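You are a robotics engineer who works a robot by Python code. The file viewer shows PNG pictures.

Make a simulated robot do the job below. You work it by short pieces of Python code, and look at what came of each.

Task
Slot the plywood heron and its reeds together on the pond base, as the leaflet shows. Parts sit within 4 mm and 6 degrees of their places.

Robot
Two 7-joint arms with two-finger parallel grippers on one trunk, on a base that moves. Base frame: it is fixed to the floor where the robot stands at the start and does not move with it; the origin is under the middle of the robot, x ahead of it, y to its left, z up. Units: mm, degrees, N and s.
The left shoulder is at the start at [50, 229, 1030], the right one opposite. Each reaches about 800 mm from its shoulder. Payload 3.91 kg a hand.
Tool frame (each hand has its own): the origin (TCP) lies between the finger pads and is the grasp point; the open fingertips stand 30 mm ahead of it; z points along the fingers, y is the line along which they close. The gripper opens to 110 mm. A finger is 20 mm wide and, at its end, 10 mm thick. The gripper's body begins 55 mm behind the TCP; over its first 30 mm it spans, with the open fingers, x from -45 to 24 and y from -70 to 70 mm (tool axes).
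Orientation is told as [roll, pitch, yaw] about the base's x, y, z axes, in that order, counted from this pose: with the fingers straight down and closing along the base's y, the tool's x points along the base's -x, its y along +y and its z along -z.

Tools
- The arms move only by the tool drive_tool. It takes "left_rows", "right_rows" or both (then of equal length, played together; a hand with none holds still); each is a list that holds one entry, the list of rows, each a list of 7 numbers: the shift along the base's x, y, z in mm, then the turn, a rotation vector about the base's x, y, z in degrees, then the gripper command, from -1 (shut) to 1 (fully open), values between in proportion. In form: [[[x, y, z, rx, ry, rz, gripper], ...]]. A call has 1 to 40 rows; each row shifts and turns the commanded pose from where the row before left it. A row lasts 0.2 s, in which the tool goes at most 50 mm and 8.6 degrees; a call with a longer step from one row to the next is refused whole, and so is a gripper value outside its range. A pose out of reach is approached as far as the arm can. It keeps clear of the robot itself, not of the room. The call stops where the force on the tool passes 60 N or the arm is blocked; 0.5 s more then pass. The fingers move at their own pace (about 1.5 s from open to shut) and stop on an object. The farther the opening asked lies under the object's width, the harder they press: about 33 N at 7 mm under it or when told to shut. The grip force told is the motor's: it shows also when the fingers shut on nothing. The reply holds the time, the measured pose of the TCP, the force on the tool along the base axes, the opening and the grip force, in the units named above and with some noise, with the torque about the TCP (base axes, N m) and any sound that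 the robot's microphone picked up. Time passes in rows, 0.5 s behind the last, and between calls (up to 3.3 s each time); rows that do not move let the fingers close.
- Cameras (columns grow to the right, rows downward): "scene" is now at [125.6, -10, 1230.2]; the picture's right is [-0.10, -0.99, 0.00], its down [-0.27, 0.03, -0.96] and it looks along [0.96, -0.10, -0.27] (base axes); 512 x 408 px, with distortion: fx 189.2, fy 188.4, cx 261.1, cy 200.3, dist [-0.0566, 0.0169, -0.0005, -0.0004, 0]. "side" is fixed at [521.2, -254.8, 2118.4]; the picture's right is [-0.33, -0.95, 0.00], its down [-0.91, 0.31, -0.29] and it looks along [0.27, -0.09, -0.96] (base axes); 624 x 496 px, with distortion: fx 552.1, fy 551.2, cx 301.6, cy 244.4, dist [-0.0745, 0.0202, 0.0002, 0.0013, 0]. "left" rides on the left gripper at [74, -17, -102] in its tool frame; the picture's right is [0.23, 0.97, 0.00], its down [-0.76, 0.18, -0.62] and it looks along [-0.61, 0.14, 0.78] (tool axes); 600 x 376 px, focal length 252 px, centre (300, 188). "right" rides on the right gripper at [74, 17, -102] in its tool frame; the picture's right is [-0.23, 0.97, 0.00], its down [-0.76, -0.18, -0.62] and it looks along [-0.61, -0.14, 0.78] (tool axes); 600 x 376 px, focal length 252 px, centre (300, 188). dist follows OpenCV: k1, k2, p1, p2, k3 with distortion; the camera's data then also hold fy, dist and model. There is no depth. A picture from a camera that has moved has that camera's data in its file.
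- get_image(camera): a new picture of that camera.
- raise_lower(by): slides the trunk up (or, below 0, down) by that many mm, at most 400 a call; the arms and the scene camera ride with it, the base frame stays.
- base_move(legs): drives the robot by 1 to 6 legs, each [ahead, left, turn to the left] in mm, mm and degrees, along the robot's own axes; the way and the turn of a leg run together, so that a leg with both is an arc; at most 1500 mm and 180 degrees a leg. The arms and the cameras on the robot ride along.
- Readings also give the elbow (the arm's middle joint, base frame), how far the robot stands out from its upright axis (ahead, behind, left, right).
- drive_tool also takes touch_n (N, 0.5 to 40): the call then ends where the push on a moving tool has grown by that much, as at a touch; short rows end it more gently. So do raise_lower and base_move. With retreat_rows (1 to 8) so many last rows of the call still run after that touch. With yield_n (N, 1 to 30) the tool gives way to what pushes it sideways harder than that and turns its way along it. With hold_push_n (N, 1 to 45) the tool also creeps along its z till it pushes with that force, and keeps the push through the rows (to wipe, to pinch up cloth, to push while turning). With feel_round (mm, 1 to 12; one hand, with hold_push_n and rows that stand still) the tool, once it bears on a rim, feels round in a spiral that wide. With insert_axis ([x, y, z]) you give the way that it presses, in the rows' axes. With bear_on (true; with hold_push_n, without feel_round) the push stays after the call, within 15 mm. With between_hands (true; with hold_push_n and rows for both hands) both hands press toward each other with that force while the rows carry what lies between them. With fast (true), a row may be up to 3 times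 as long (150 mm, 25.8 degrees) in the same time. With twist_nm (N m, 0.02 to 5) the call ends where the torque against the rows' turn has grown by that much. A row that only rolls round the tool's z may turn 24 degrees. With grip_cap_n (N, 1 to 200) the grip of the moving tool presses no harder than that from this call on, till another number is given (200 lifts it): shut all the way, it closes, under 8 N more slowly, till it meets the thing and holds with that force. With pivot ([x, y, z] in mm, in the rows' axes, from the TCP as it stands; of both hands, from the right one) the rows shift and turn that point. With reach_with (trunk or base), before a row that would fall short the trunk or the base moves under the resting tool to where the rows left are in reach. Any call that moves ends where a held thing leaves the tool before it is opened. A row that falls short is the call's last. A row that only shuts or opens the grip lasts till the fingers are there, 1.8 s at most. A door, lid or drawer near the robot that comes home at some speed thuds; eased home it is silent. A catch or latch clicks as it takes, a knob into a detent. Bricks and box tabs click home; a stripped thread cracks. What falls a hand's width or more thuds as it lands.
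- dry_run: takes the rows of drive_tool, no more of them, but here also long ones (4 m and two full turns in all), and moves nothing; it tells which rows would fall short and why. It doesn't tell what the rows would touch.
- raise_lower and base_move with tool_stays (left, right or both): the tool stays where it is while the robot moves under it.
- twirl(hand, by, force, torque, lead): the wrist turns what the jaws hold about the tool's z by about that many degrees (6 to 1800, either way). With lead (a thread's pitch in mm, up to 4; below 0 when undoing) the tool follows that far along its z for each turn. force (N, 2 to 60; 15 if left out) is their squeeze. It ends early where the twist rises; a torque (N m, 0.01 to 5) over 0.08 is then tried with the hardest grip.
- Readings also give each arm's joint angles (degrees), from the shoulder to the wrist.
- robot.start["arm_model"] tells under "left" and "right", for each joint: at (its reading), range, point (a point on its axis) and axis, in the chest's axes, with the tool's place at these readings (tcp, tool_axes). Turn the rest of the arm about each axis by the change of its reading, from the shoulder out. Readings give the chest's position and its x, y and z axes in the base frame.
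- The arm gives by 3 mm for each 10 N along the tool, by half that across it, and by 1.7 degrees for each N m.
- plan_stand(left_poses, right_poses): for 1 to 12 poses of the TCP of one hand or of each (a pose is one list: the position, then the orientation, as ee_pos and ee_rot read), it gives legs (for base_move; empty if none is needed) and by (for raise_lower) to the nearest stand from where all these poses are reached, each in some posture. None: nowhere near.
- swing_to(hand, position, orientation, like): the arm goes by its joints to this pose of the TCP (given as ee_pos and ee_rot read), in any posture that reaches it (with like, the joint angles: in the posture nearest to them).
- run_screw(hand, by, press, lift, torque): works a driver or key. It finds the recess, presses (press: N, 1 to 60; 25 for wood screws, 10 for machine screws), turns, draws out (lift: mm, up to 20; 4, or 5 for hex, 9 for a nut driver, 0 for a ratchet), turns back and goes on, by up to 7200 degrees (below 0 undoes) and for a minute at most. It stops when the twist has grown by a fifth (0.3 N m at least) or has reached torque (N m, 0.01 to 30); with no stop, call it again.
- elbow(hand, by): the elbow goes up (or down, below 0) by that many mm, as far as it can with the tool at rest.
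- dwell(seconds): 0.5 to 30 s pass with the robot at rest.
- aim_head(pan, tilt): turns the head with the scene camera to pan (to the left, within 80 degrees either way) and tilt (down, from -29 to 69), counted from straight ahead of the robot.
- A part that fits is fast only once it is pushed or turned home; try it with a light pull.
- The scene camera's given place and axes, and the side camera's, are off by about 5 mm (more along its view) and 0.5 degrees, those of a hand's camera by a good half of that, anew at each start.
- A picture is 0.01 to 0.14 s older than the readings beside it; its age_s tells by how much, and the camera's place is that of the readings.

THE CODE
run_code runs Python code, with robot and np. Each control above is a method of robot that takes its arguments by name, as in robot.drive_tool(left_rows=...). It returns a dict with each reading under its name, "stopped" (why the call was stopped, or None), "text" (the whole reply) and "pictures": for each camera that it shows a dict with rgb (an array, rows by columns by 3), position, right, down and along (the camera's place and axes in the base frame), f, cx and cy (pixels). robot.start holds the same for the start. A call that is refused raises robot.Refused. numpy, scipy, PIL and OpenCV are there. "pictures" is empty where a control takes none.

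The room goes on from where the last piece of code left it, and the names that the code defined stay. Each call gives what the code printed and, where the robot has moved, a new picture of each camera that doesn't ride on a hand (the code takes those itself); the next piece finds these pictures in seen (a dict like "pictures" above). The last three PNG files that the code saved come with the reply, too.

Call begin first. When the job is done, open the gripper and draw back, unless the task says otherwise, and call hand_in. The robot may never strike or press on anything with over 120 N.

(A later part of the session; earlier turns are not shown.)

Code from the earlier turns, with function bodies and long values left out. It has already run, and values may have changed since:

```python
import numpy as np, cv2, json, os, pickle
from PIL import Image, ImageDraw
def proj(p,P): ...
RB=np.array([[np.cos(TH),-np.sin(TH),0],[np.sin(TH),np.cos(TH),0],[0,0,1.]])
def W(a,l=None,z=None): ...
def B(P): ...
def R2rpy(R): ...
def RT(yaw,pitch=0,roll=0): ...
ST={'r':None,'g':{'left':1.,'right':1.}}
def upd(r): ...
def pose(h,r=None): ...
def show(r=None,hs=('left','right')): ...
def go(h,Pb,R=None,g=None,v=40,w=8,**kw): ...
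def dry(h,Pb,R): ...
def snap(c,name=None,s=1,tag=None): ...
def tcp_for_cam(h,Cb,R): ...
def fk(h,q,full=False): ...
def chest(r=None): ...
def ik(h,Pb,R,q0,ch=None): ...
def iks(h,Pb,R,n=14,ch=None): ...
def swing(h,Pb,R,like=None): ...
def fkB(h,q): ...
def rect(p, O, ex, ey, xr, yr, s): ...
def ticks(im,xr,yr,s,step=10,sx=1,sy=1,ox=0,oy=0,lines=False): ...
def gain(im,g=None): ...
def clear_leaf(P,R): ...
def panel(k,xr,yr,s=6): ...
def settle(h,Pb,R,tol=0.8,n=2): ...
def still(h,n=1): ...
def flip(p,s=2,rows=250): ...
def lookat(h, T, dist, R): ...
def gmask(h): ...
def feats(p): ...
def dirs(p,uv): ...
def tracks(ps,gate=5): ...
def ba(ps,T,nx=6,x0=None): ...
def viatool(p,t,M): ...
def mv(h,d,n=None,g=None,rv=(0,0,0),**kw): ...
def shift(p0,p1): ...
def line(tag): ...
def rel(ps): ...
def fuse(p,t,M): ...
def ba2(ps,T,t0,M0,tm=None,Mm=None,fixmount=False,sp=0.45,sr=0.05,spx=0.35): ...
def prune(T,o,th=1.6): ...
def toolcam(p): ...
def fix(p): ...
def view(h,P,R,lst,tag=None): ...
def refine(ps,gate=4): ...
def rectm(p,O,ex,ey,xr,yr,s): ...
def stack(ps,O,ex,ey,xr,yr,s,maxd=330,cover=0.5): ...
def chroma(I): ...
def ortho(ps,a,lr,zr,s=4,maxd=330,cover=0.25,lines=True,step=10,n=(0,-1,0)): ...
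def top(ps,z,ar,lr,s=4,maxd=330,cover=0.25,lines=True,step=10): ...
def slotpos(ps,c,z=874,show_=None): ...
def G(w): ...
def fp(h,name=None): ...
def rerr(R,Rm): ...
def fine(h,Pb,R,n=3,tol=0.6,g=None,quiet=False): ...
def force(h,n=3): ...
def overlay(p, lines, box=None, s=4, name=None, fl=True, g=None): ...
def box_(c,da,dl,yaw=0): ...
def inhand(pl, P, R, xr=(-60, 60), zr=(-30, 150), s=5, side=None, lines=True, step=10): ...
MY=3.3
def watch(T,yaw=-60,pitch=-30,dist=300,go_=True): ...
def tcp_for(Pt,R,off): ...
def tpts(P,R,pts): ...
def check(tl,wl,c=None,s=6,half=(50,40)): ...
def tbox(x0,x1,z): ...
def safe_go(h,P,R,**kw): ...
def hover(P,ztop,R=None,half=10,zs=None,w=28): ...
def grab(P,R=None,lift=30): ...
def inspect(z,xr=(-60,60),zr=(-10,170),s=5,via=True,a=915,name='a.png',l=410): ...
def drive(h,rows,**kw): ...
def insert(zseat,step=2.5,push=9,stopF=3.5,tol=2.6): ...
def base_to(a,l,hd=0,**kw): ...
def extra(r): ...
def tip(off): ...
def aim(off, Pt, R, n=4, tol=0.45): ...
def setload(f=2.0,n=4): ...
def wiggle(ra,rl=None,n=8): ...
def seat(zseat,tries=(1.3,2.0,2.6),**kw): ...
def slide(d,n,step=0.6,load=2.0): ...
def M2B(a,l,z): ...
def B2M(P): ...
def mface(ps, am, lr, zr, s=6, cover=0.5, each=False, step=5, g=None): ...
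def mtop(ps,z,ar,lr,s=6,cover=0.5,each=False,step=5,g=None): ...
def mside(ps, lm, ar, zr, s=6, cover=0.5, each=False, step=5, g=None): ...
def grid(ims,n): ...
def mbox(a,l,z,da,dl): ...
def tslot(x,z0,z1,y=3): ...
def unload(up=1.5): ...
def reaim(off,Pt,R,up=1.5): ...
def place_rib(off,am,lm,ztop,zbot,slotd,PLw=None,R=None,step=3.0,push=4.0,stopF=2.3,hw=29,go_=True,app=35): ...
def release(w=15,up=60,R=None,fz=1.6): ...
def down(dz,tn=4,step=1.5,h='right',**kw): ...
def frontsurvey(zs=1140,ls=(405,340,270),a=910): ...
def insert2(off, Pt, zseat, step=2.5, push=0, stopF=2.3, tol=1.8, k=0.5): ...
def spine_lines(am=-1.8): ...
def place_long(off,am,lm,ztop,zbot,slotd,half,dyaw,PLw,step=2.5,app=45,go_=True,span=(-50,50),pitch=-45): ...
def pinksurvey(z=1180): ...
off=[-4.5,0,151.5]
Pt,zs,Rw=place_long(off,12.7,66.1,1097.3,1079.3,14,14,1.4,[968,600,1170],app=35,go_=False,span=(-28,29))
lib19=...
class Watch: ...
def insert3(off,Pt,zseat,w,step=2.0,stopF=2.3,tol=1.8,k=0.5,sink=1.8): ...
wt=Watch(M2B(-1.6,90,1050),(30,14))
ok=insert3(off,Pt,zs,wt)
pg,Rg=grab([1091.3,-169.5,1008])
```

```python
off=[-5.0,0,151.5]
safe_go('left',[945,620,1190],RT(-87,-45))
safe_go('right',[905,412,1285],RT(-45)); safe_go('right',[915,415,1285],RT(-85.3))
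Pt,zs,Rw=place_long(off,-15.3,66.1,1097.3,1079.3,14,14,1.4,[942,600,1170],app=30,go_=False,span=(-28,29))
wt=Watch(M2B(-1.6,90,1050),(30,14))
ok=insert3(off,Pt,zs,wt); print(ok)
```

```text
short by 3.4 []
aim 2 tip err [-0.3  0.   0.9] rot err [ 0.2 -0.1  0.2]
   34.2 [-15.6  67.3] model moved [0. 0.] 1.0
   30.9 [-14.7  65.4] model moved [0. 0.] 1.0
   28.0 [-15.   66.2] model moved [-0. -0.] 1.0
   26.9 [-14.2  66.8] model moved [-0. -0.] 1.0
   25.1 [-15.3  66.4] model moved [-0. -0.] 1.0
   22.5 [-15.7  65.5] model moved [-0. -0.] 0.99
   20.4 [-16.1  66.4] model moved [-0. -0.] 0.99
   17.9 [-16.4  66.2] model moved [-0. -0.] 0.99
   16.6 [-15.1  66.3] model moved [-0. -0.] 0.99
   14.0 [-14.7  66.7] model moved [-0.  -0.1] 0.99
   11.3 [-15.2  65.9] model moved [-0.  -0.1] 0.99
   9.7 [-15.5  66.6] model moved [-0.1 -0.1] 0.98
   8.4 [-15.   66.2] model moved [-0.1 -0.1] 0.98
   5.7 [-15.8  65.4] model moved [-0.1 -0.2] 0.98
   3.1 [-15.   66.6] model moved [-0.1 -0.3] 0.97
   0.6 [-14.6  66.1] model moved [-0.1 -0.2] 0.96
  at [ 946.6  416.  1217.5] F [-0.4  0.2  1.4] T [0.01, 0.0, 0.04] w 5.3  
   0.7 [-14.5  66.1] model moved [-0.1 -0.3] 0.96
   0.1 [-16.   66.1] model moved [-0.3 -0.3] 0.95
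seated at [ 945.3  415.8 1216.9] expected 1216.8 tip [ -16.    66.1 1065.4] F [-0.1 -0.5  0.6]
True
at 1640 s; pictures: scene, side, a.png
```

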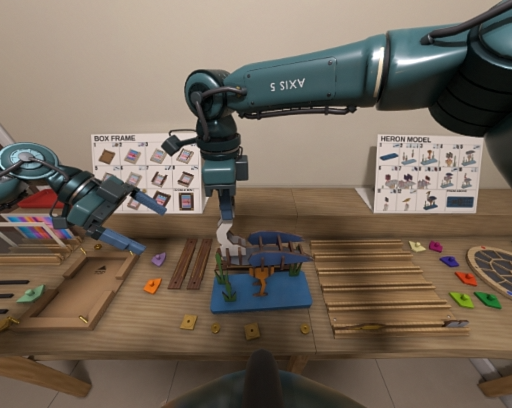

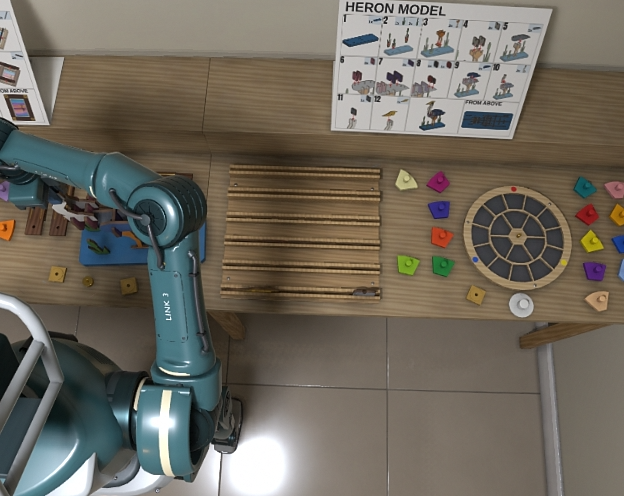

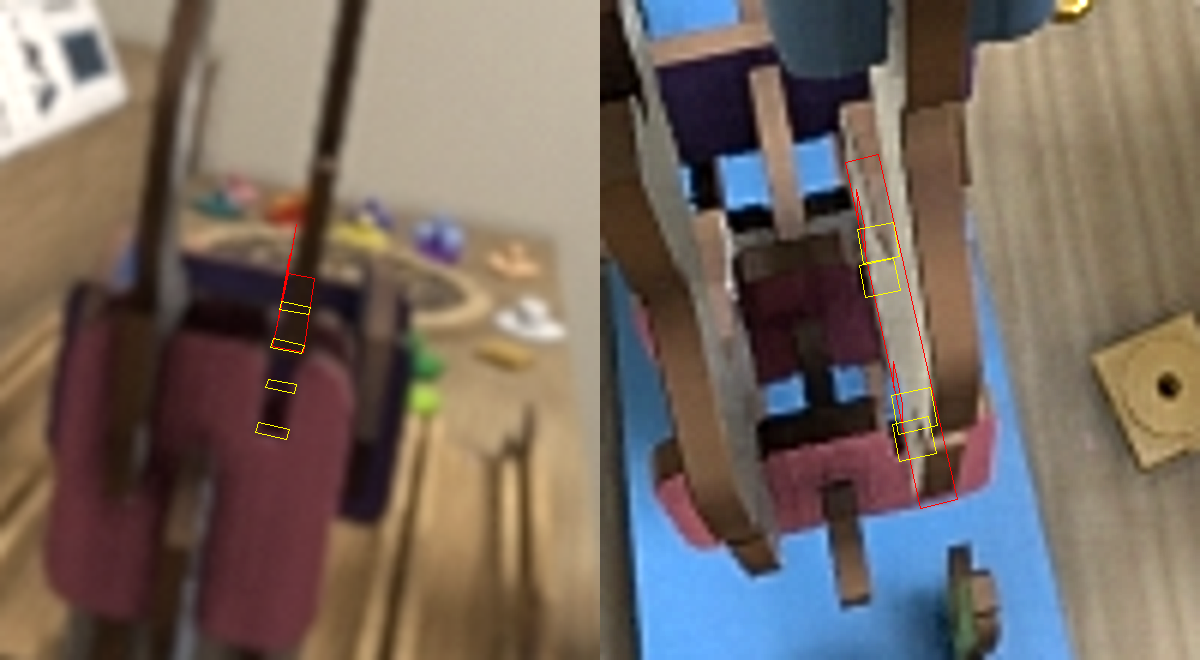

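```python
release(w=14,up=70)
print(wt())
mv('right',[0,0,0],g=1)
safe_go('left',[930,680,1250],RT(-90,-40))
def necksurvey(z=1290):
    sv=[]
    for P,R in [([945,405,z],RT(-87,0)),([940,390,z],RT(-87,-5)),([950,400,z],RT(-40,0)),([955,400,z],RT(3,0)),([920,400,z-20],RT(3,-20))]:
        view('right',P,R,sv)
    return [fix(p) for p in sv]
SV=necksurvey(); show()
grid(mtop(SV[:4],1215,(-30,30),(45,100),8,cover=0.4,each=True),2).save('c.png')
Image.fromarray(np.hstack(mface(SV[3:],-18,(30,110),(1130,1230),7,cover=0.3,each=True,step=10))).save('b.png')
```

```text
release at [ 945.2  415.9 1216.9] [-0.2 -0.5 -0.3]
[] [ 944.7  416.3 1286.6]
(array([-0.2, -0.3]), np.float32(0.9492716))
left B [ 928.3  681.6 1249.7] rpy [  0.  -40.1 -90.1] F [-0.5 -0.5  0. ] w 109.9 0.2 q [ 79  76 -53  96 -52  99 122] elb [ 671.   875.7 1259.5]
right B [ 920.6  399.8 1270.4] rpy [  0.4 -19.7   2.7] F [-0.5 -0.8  0.4] w 110.0 0.2 q [126   8 -93  97 -74  86 -94] elb [ 826.7   93.9 1446.3]
t 1655.6 robot [525.9 350.7] -0.2 chest z 1264.9 out [472.0, 295.0, 586.0, 300.0] stopped None
at 1656 s; pictures: scene, side, c.png, b.png
```

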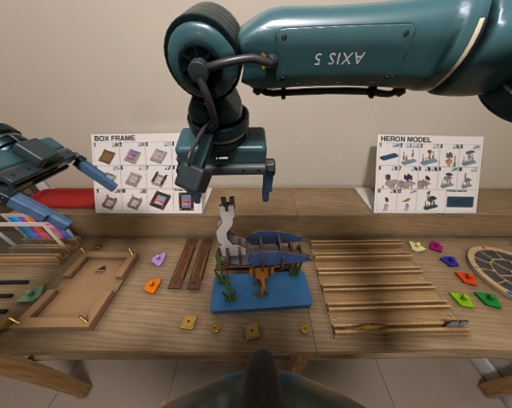

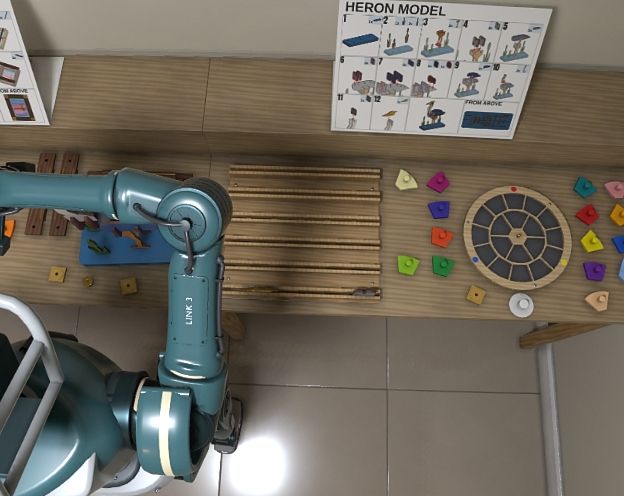

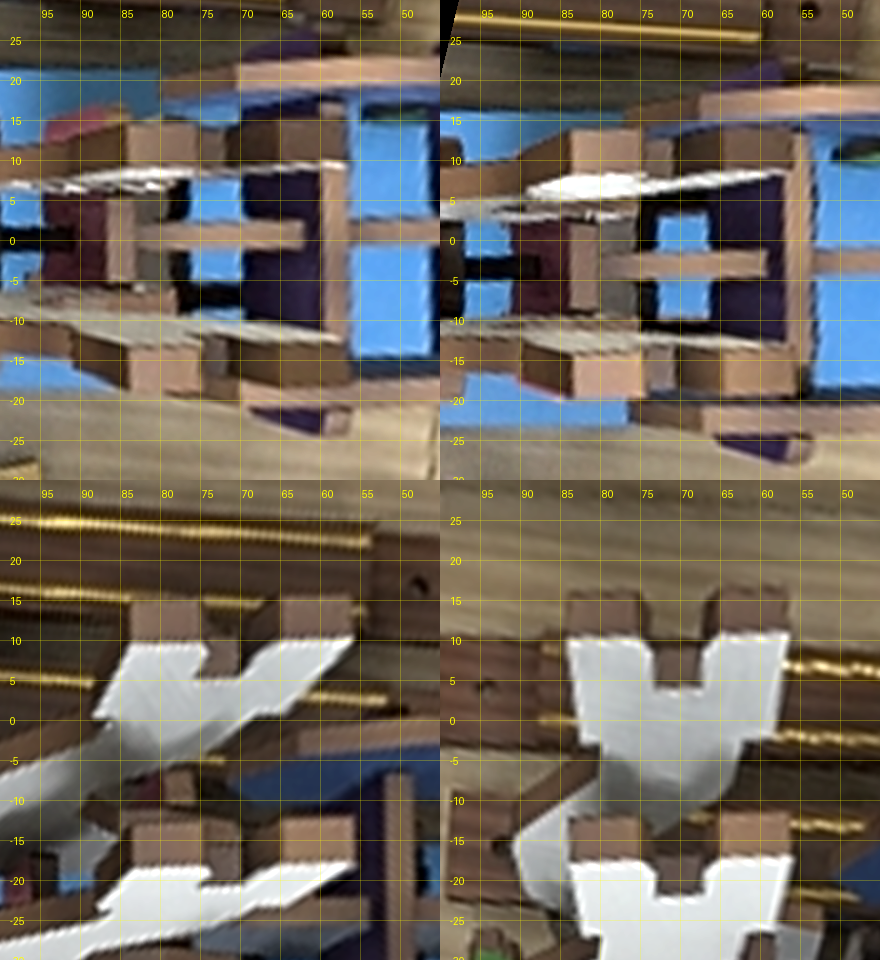

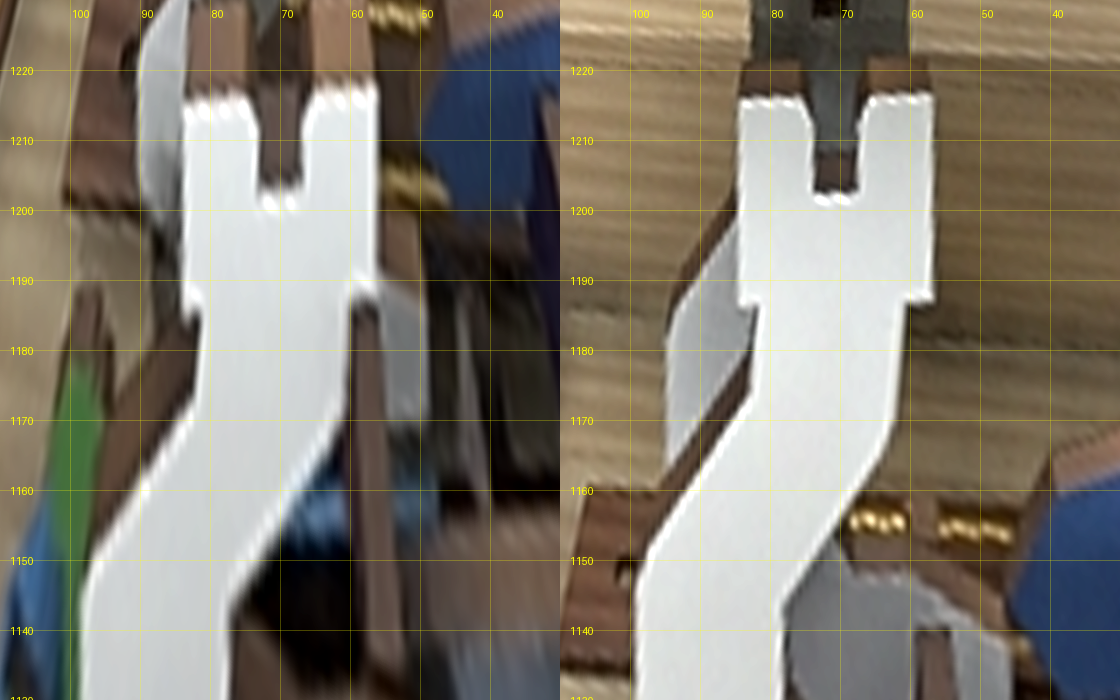

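```python
safe_go('right',[900,280,1290],RT(-10),g=G(28)); safe_go('right',[900,0,1200],RT(-90)); safe_go('right',[860,-170,1060],RT(-90))
hover([851.2,-181,916.5],900,half=25,zs=1000); show(hs=['right'])
pg,Rg=grab([851.1,-181,916.5]); print(R2rpy(RB.T@Rg))
safe_go('right',[880,-150,1100],RT(-90)); safe_go('right',[900,40,1270],RT(-90))
PL=np.array([895,514,1275.])
inspect(1275,zr=(-10,80),xr=(-45,45),s=10,a=890); show()
```

```text
short by 3.1 []
short by 3.3 []
short by 3.6 []
fine 2 err [0.5 0.5 0.2] [0.  0.1 0.4]
right B [ 851.3 -181.3  939.8] rpy [ -0.1   0.  -89.6] F [ 0.7  0.2 -0.7] w 28.3 0.1 q [ 102   93 -126   98  -94   66  -84] elb [ 577.4 -189.9 1251.2]
t 1665.0 robot [525.9 350.7] -0.2 chest z 1263.3 out [472.0, 295.0, 586.0, 592.0] stopped None
fine 1 err [-0.3  1.1  1.3] [-0.  -0.5 -0.1]
gripped at [ 850.7 -179.9  917.8] F [-0.1  0.5  0. ] w 5.3
lifted [ 850.6 -181.1  948.9] [-0.3 -0.6 -0.5] []
[  0.4  -0.  -90.1]
short by 4.2 []
short by 4.2 []
short by 6.8 []
short by 4.6 []
left B [ 894.9  512.4 1275. ] rpy [ -0.2 -50.3 -89.9] F [ 0.  -0.4  0.1] w 109.9 0.0 q [ 82  67 -55 117 -50  75 145] elb [ 714.5  856.1 1259.6]
right B [ 886.6  412.8 1275.6] rpy [-0.1 -0.2 -0.1] F [0.2 0.4 0.1] w 5.3 32.7 q [114   3 -80  87 -67 102 -92] elb [ 856.   120.5 1397.1]
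t 1681.9 robot [525.9 350.7] -0.2 chest z 1265.9 out [439.0, 295.0, 578.0, 295.0] stopped None
at 1682 s; pictures: scene, side, b.png, a.png
```

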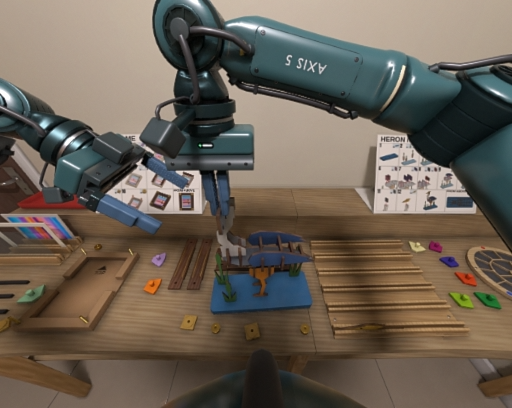

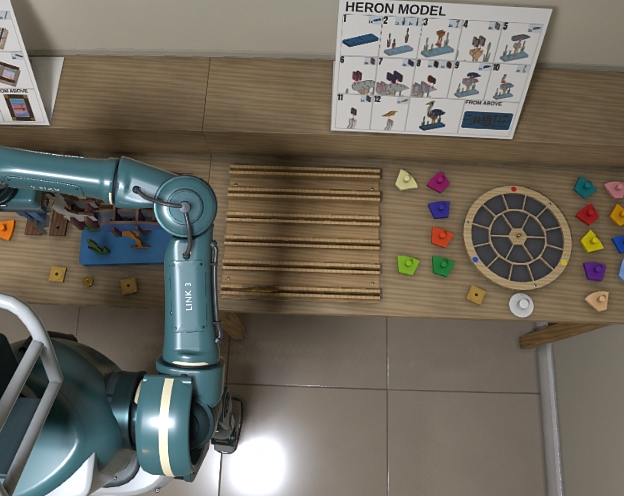

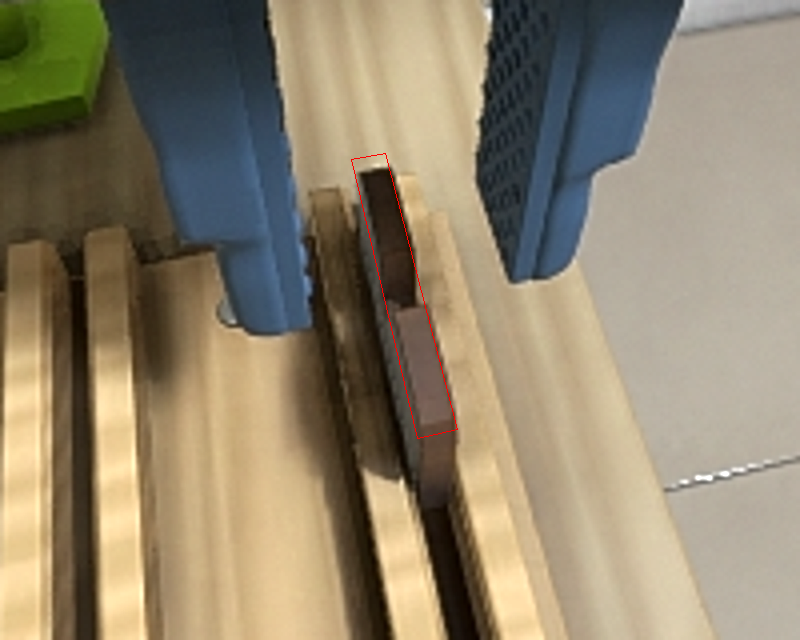

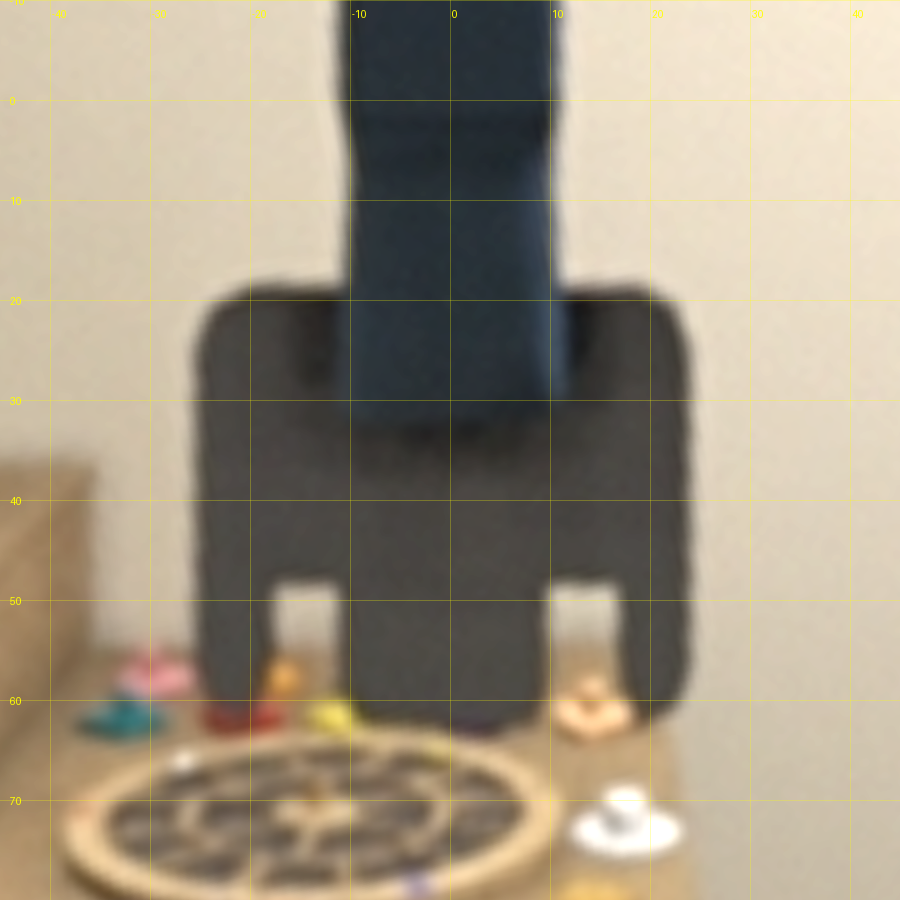

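```python
off=[-0.5,0,62.2]; Rh=RT(MY+1.0)
safe_go('left',[955,580,1280],RT(-87,-48))
safe_go('right',[895,412,1315],Rh)
Pt=M2B(-1.9,70.4,1215.7); T=tcp_for(Pt,Rh,off)
safe_go('right',T+[0,0,35],Rh); go('right',T+[0,0,10],Rh); aim(off,Pt+[0,0,3],Rh)
check([tslot(-14.5,62.2,48.3),tslot(13.5,62.2,48.3),tbox(-25.5,24.5,62.2)],[mbox(-1.9+h,70.4,z,3,3.2) for h in(-14,14) for z in(1215.7,1201.8)],c=Pt,s=7,half=(43,43)); show()
```

```text
aim 1 tip err [-0.3  0.3  1. ] rot err [-0.   0.   0.3]
left B [ 957.   580.7 1279.7] rpy [ -0.2 -47.6 -86.7] F [ 0.7 -0.8 -0.1] w 109.9 0.0 q [ 84  65 -55 100 -52  86 136] elb [ 723.   853.9 1261.7]
right B [ 958.7  416.3 1281.4] rpy [-0.1  0.   4.6] F [ 0.2  0.3 -0.7] w 5.3 33.3 q [ 116   -1  -87   69  -66  102 -112] elb [ 855.6  148.1 1402.1]
t 1687.2 robot [525.9 350.7] -0.2 chest z 1265.8 out [500.0, 295.0, 572.0, 295.0] stopped None
at 1687 s; pictures: scene, side, a.png
```

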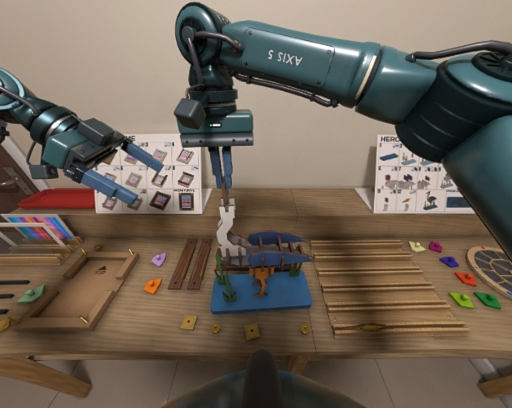

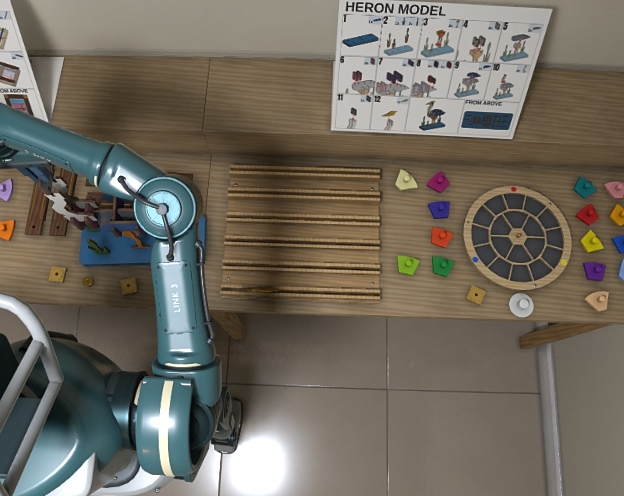

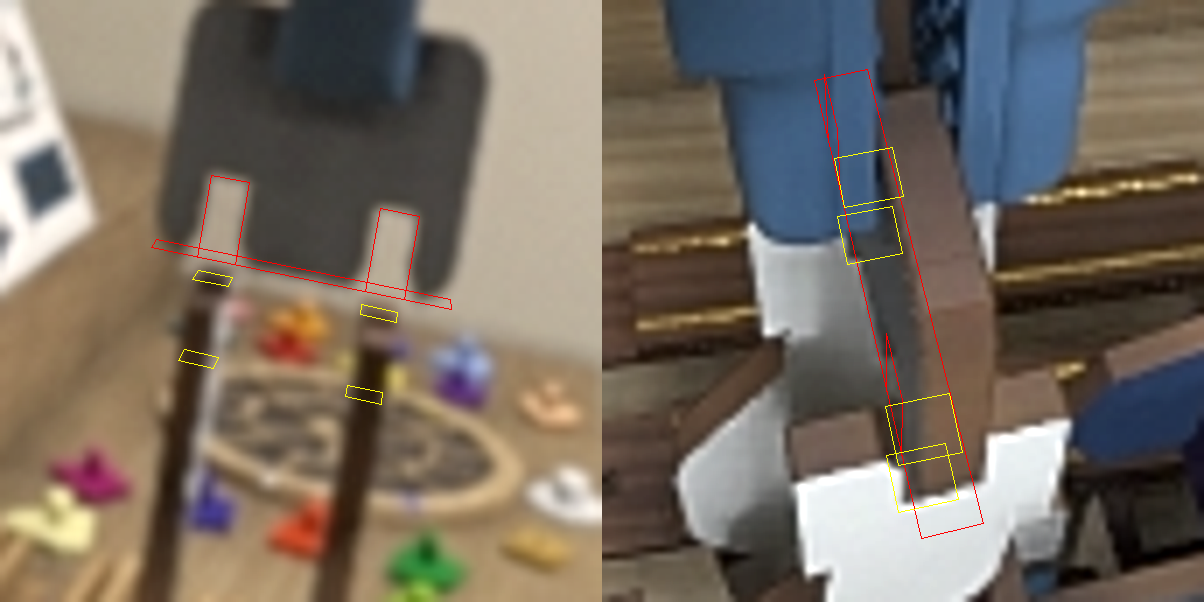

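```python
wt=Watch(M2B(-1.6,80,1090),(22,14)); print(wt.c)
zs=1201.8+48.3
ok=insert3(off,Pt,zs,wt); print(ok)
check([tbox(-25.5,24.5,62.2)],[mbox(-1.9+h,70.4,z,3,3.2) for h in(-14,14) for z in(1215.7,)],c=Pt,s=7,half=(43,43));
```

```text
(301, 29)
  at [ 958.5  417.4 1279.3] F [ 1.1 -0.7 -0.7] T [-0.01, -0.0, -0.01] w 5.3  
   29.2 [-2.6 71.3] model moved [-0.1 -0.1] 0.98
   27.1 [-2.4 69.7] model moved [-0.1 -0.2] 0.99
   25.2 [-1.4 70.1] model moved [-0.1 -0.1] 0.98
  at [ 959.9  415.  1272.6] F [-1.2 -0.8 -0.4] T [0.02, 0.04, 0.01] w 5.3  
   22.5 [-1.4 68.7] model moved [-0.  0.] 0.99
   21.7 [-0.5 71.2] model moved [0.1 0.2] 0.98
   18.8 [-1.6 71.3] model moved [-0.  0.] 0.99
   17.2 [-2.3 70.5] model moved [-0.1 -0. ] 0.99
   14.7 [-1.3 71.1] model moved [-0.1  0. ] 0.98
   13.3 [-1.  69.4] model moved [-0.1 -0. ] 0.96
   10.3 [-2.2 70.8] model moved [-0.1 -0.1] 0.97
   8.5 [-2.7 70.9] model moved [-0.1 -0.1] 0.97
   6.4 [-2.1 69.5] model moved [0.  0.3] 0.96
   3.6 [-2.  70.6] model moved [0.2 0.1] 0.95
   2.3 [-1.2 69.6] model moved [0.2 0.1] 0.97
   0.9 [-3.  70.6] model moved [ 0. -0.] 0.97
   -0.9 [-2.1 70.2] model moved [0.2 0.1] 0.96
seated at [ 959.1  416.4 1249.2] expected 1250.1 tip [  -2.1   70.2 1187. ] F [ 0.4 -0.8  0.6]
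True
at 1721 s; pictures: scene, side, a.png
```

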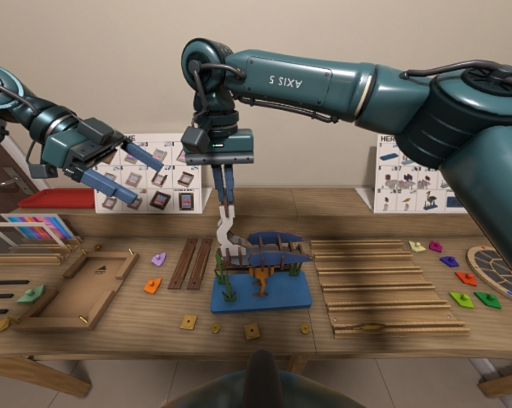

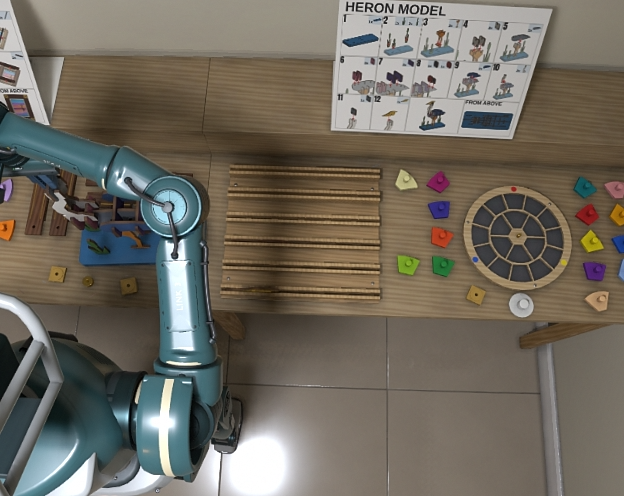

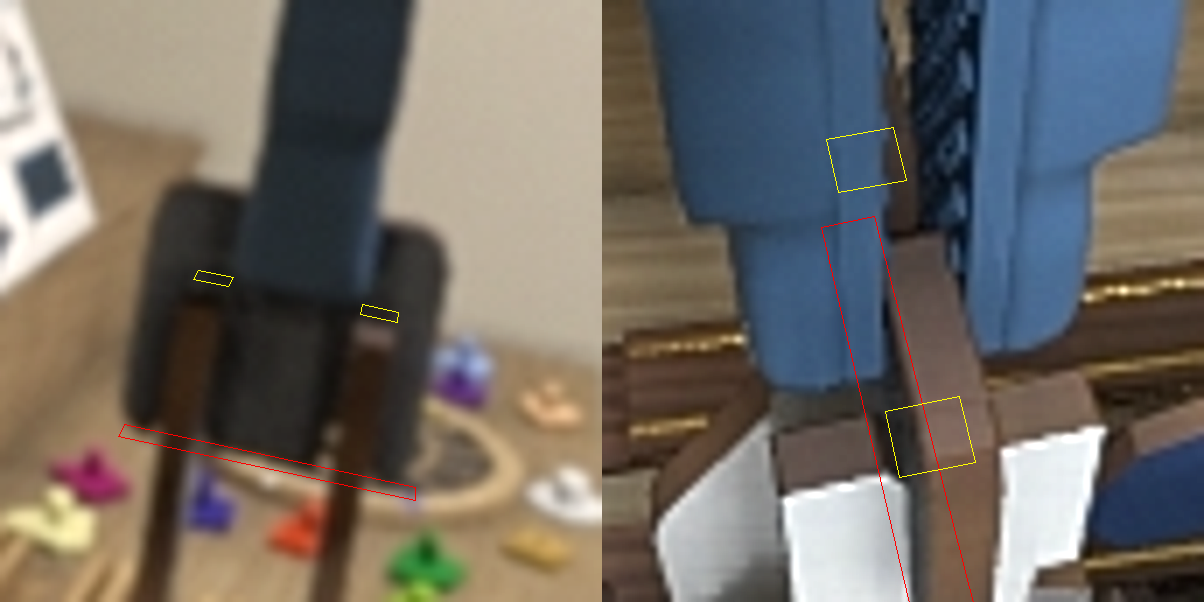

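```python
release(w=14,up=60)
mv('right',[0,0,0],g=1)
safe_go('left',[930,680,1270],RT(-90,-40))
sv=[]
for P,R in [([955,402,1305],RT(3,0)),([950,402,1305],RT(-40,0)),([942,405,1305],RT(-87,0)),([942,430,1300],RT(-87,-10))]: view('right',P,R,sv)
SV=[fix(p) for p in sv]
grid(mtop(SV,1231.7,(-32,30),(45,100),7,cover=0.4,each=True)[:3]+[np.array(Image.fromarray(mside(SV[3:],73.4,(-30,25),(1180,1242),7,cover=0.3)))],2).save('c.png')
safe_go('right',[900,280,1310],RT(-90),g=G(28)); safe_go('right',[870,80,1200],RT(-90))
hover([851.7,77,904],890,half=10,zs=1020); show(hs=['right'])
pg,Rg=grab([851.6,77,904]); print(R2rpy(RB.T@Rg))
safe_go('right',[865,70,1100],RT(-90)); safe_go('right',[890,70,1320],RT(-90))
PL=np.array([895,514,1320.])
inspect(1320,zr=(-5,65),xr=(-75,70),s=8,a=890); show()
```

```text
release at [ 959.1  416.4 1249.2] [ 0.6 -0.3  0.3]
[] [ 959.8  416.7 1308.8]
short by 3.1 []
fine 2 err [ 0.3 -0.2  0.1] [ 0.   0.1 -0. ]
right B [851.8  75.5 929.3] rpy [ -0.1   0.  -90. ] F [-0.1  0.4  0. ] w 28.5 0.1 q [  92   65 -125  125 -109   63  -26] elb [ 717.3 -155.6 1262.2]
t 1741.6 robot [525.9 350.7] -0.2 chest z 1266.5 out [473.0, 295.0, 584.0, 573.0] stopped None
fine 1 err [0.9 0.3 0.9] [-0.   0.1 -0. ]
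gripped at [852.1  77.3 904.8] F [-0.5  0.7  0.8] w 5.3
lifted [850.5  76.8 933.7] [-0.2  0.6 -0.1] []
[ -0.1  -0.1 -90. ]
short by 3.0 []
short by 5.4 []
short by 3.1 []
left B [ 894.3  517.7 1323.7] rpy [ -0.4 -50.  -89.9] F [-0.1 -0.9  0.1] w 109.9 0.2 q [ 88  63 -51 111 -48  82 150] elb [ 734.4  847.5 1274.2]
right B [ 885.7  409.  1321.9] rpy [0.  0.1 0.3] F [-0.3 -0.1  0.8] w 5.3 33.2 q [122   3 -82  81 -59 103 -97] elb [ 836.   125.5 1432.7]
t 1760.0 robot [525.9 350.7] -0.2 chest z 1265.9 out [439.0, 295.0, 569.0, 295.0] stopped None
at 1760 s; pictures: scene, side, c.png, b.png, a.png
```

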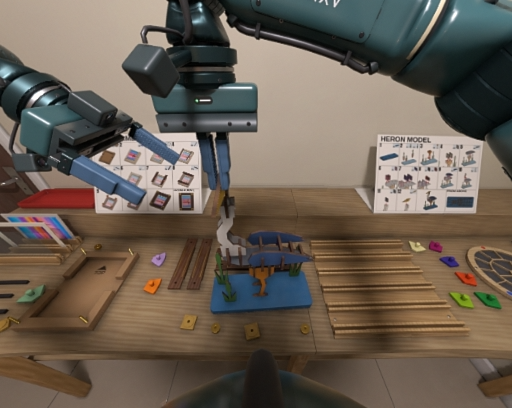

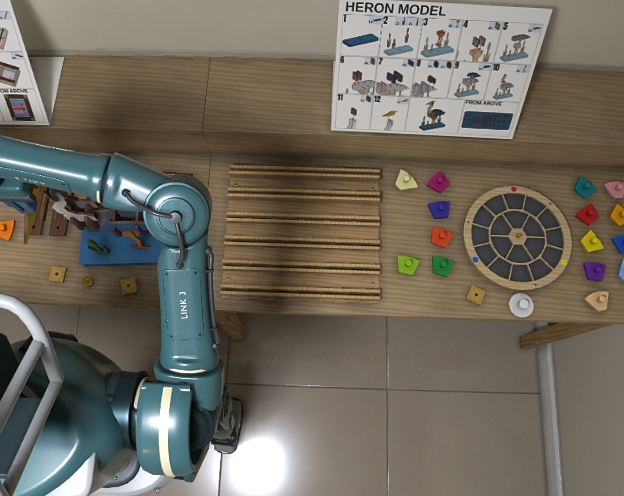

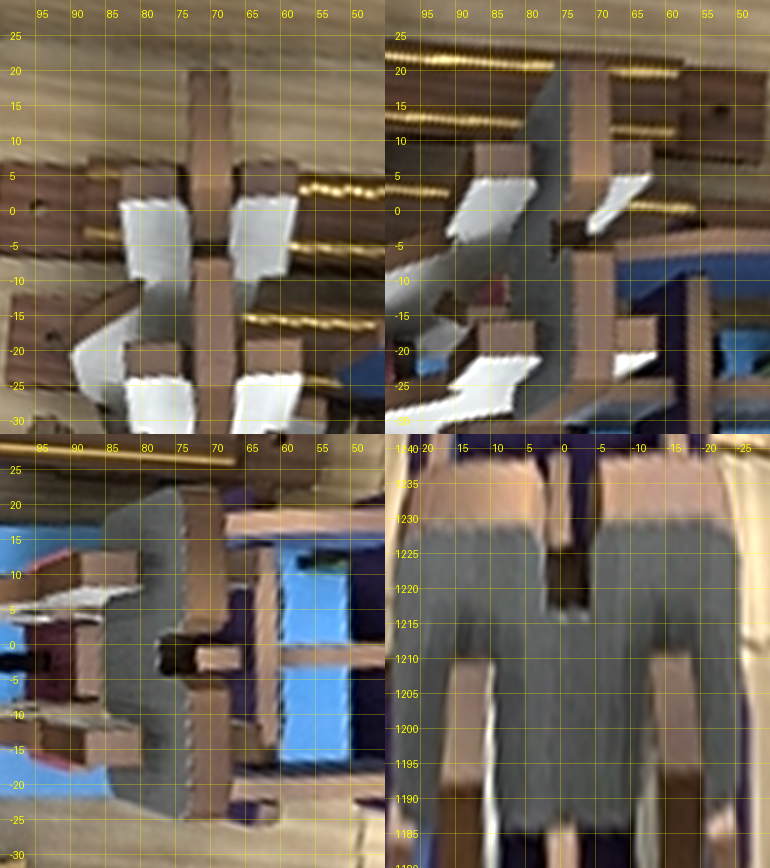

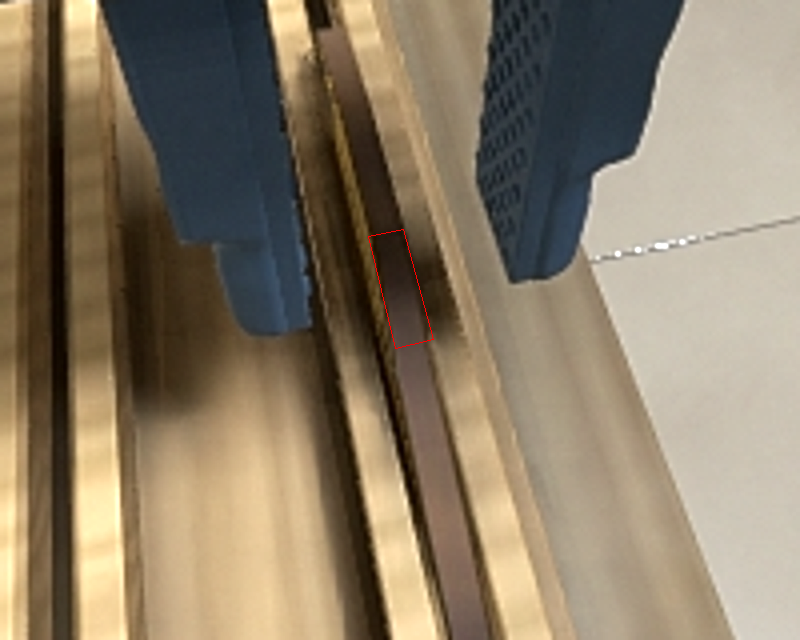

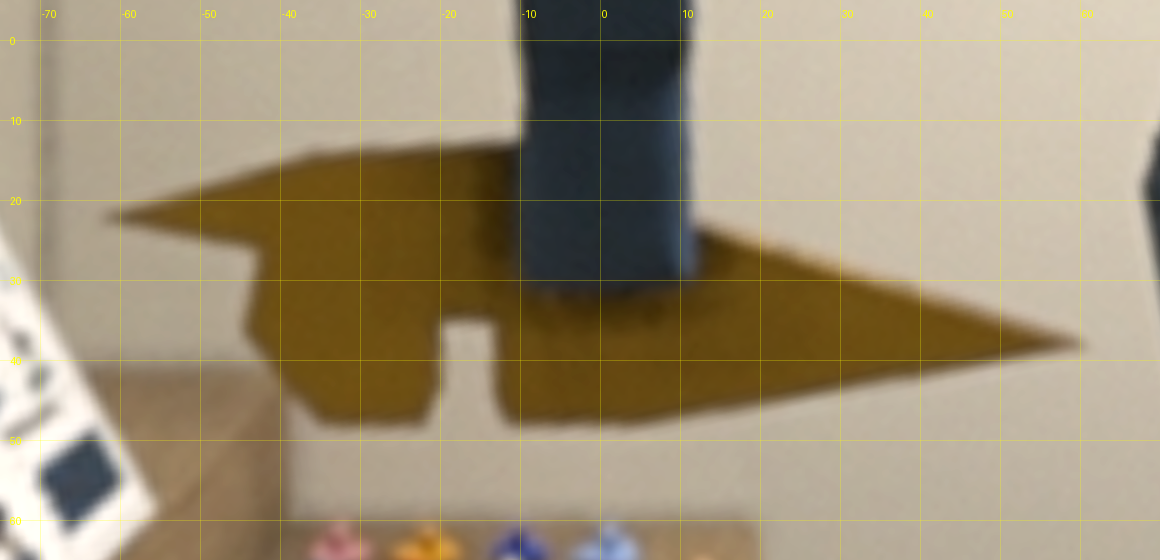

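```python
off=[-17.1,0,48.3]
safe_go('left',[945,640,1290],RT(-87,-48))
safe_go('right',[900,425,1325],RT(-45)); safe_go('right',[930,432,1325],RT(-85.5))
Pt,zs,Rw=place_long(off,-1.4,70.9,1231,1218,13.1,0,1.0,[945,620,1280],app=30,go_=False,span=(-18,22),pitch=-48); show()
```

```text
short by 3.3 []
aim 4 tip err [ 0.1 -0.4 -1.7] rot err [-0.1 -0.2 -0. ]
left B [ 946.5  619.  1280.8] rpy [  0.6 -47.8 -87.5] F [ 0.5  0.3 -0.4] w 109.9 0.1 q [ 80  70 -51  99 -50  90 132] elb [ 699.1  864.8 1259.5]
right B [ 957.8  433.1 1279.9] rpy [  0.2  -0.2 -85.7] F [-0.2  1.2  0. ] w 5.3 32.9 q [ 125   -4 -100   65  -54   94  -26] elb [ 828.   164.1 1435.2]
t 1769.7 robot [525.9 350.7] -0.2 chest z 1265.8 out [489.0, 295.0, 581.0, 295.0] stopped None
at 1770 s; pictures: scene, side, a.png
```

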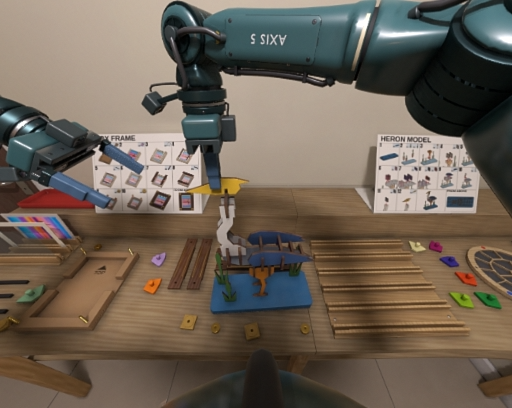

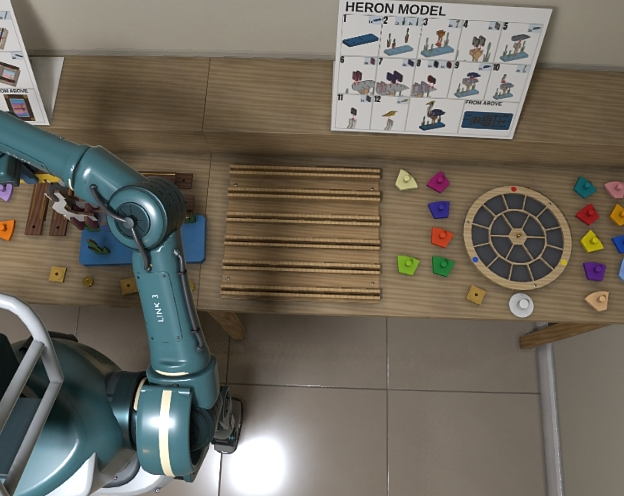

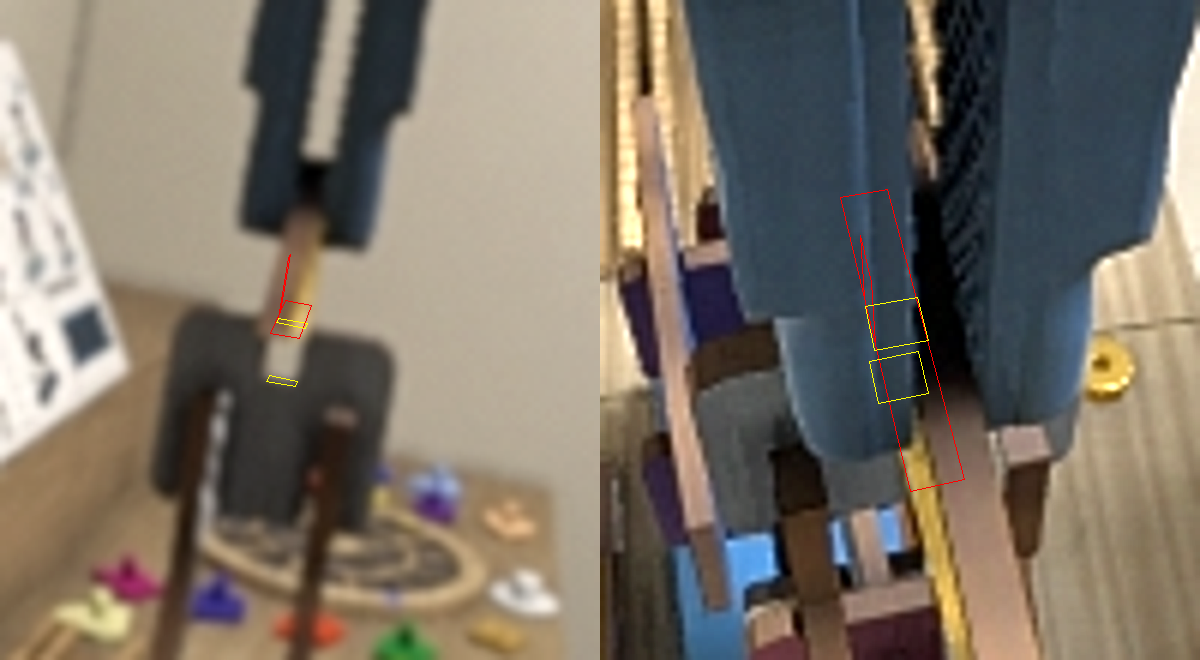

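```python
wt=Watch(M2B(-1.4,74,1190),(24,9)); print(wt.c)
ok=insert3(off,Pt,zs,wt,step=1.8); print(ok)
check([tbox(-35,5,48.3)],[mbox(-1.4,70.9,z,3.2,3) for z in(1231,)],c=Pt,s=7,half=(43,43));
```

```text
(289, 124)
   26.8 [-3.3 70. ] model moved [0.1 0.1] 0.99
   24.9 [-0.9 69.2] model moved [0.1 0. ] 0.99
   22.5 [-1.6 70.5] model moved [0.  0.1] 1.0
   20.2 [-2.1 70.5] model moved [0.  0.1] 1.0
   21.2 [-0.5 71.1] model moved [0.  0.1] 1.0
   17.5 [-1.1 71.4] model moved [-0.2  0. ] 0.99
   16.0 [-1.1 71. ] model moved [-0.2  0. ] 0.98
   15.3 [-1.  70.2] model moved [-0.2  0. ] 0.98
   11.5 [-2.  71.2] model moved [-0.2  0. ] 0.98
   10.8 [-2.  72.1] model moved [-0.2  0. ] 0.98
   9.0 [-1.2 71.2] model moved [-0.2 -0. ] 0.97
   6.4 [-1.6 71.1] model moved [-0.2 -0.1] 0.96
   5.8 [-0.9 71. ] model moved [-0.1 -0.1] 0.96
   3.0 [-2.8 71.7] model moved [-0.1 -0.2] 0.93
   1.8 [-0.5 70.1] model moved [ 0.3 -0.2] 0.88
   0.4 [-2.5 70.7] model moved [-0.3 -0.3] 0.85
  at [ 959.8  434.  1252.9] F [-0.6  0.2  1.5] T [-0.03, 0.02, 0.0] w 5.3  
   -0.3 [-0.3 70.6] model moved [ 0.4 -0.3] 0.84
seated at [ 959.8  434.  1252.9] expected 1253.2 tip [  -0.3   70.6 1204.7] F [-0.6  0.2  1.5]
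True
at 1805 s; pictures: scene, side, a.png
```

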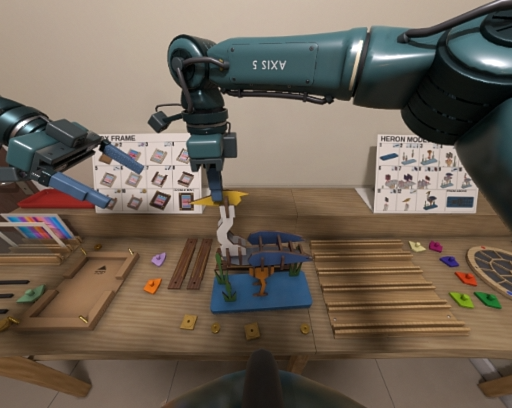

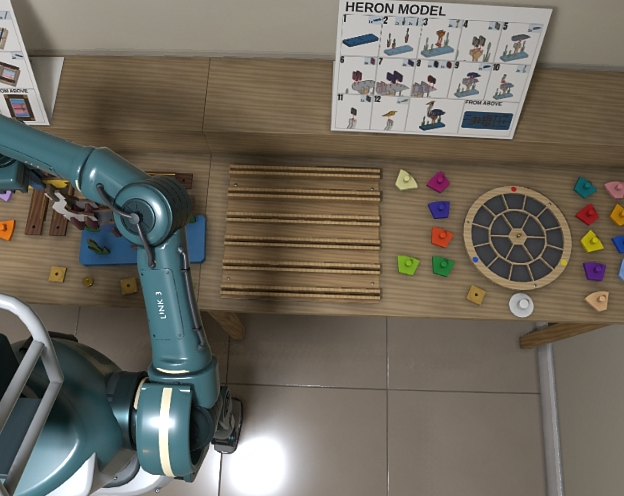

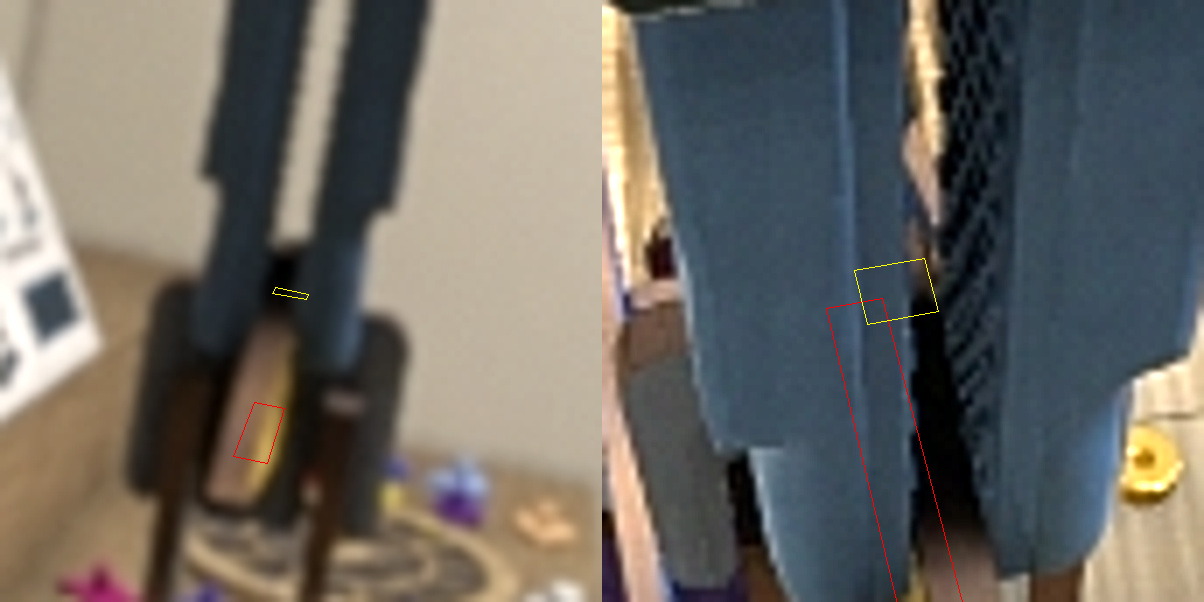

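```python
mv('right',[-0.8,0,0.4])
release(w=14,up=70)
mv('right',[0,0,0],g=1)
safe_go('left',[900,720,1270],RT(-90,-40))
sv=[]
for P,R in [([950,425,1320],RT(-87,-5)),([950,410,1320],RT(-40,0)),([950,410,1320],RT(3,0))]: view('right',P,R,sv)
ST_=[fix(p) for p in sv]
grid(mtop(ST_,1240,(-32,30),(20,130),5,cover=0.3,each=True),2).save('c.png')
safe_go('right',[870,410,1320],RT(3,-20))
sv=[]
for P,R in [([870,410,1270],RT(3,-35)),([860,400,1190],RT(3,-35)),([860,330,1150],RT(3,-35)),([865,260,1130],RT(3,-35)),([855,280,1040],RT(3,-30)),([855,400,1050],RT(3,-30))]:
    q,e,m,el_=ik('right',P,R,np.array(ST['r']['right_joint angles'])); print(P,np.round(q),round(m))
    if m>3: view('right',P,R,sv)
FV=[fix(p) for p in sv]; show()
Image.fromarray(np.vstack([gain(flip(p)) for p in sv[:2]])).save('a.png')
Image.fromarray(np.vstack([gain(flip(p)) for p in sv[2:4]])).save('b.png')
```

```text
release at [ 958.   434.4 1253.9] [-0.5 -0.3  0.5]
[] [ 957.5  434.3 1322.1]
[870, 410, 1270] [134.   5. -93. 112. -83.  83. -77.] 28
[860, 400, 1190] [127.   3. -99. 121. -93.  80. -65.] 23
[860, 330, 1150] [ 123.   15. -104.  135. -103.   79.  -61.] 9
short by 3.9 []
[865, 260, 1130] [ 117.   31. -108.  144. -113.   82.  -67.] 0
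[855, 280, 1040] [ 101.   24. -114.  139. -127.   83.  -61.] 5
[855, 400, 1050] [ 104.   -1. -109.  121. -115.   82.  -57.] 22
left B [ 898.   720.3 1268. ] rpy [ -0.1 -40.2 -89.6] F [-0.2 -0.2 -0.1] w 109.9 0.0 q [ 79  82 -50  95 -49 104 119] elb [ 640.6  881.6 1267.2]
right B [ 856.4  399.9 1050.3] rpy [  0.  -30.1   3.2] F [ 0.2 -0.5 -0.2] w 110.0 0.0 q [ 109   -3 -112  121 -112   76  -54] elb [ 869.5  154.  1355.8]
t 1826.6 robot [525.9 350.7] -0.2 chest z 1264.6 out [442.0, 295.0, 589.0, 295.0] stopped None
at 1827 s; pictures: scene, side, c.png, a.png, b.png
```

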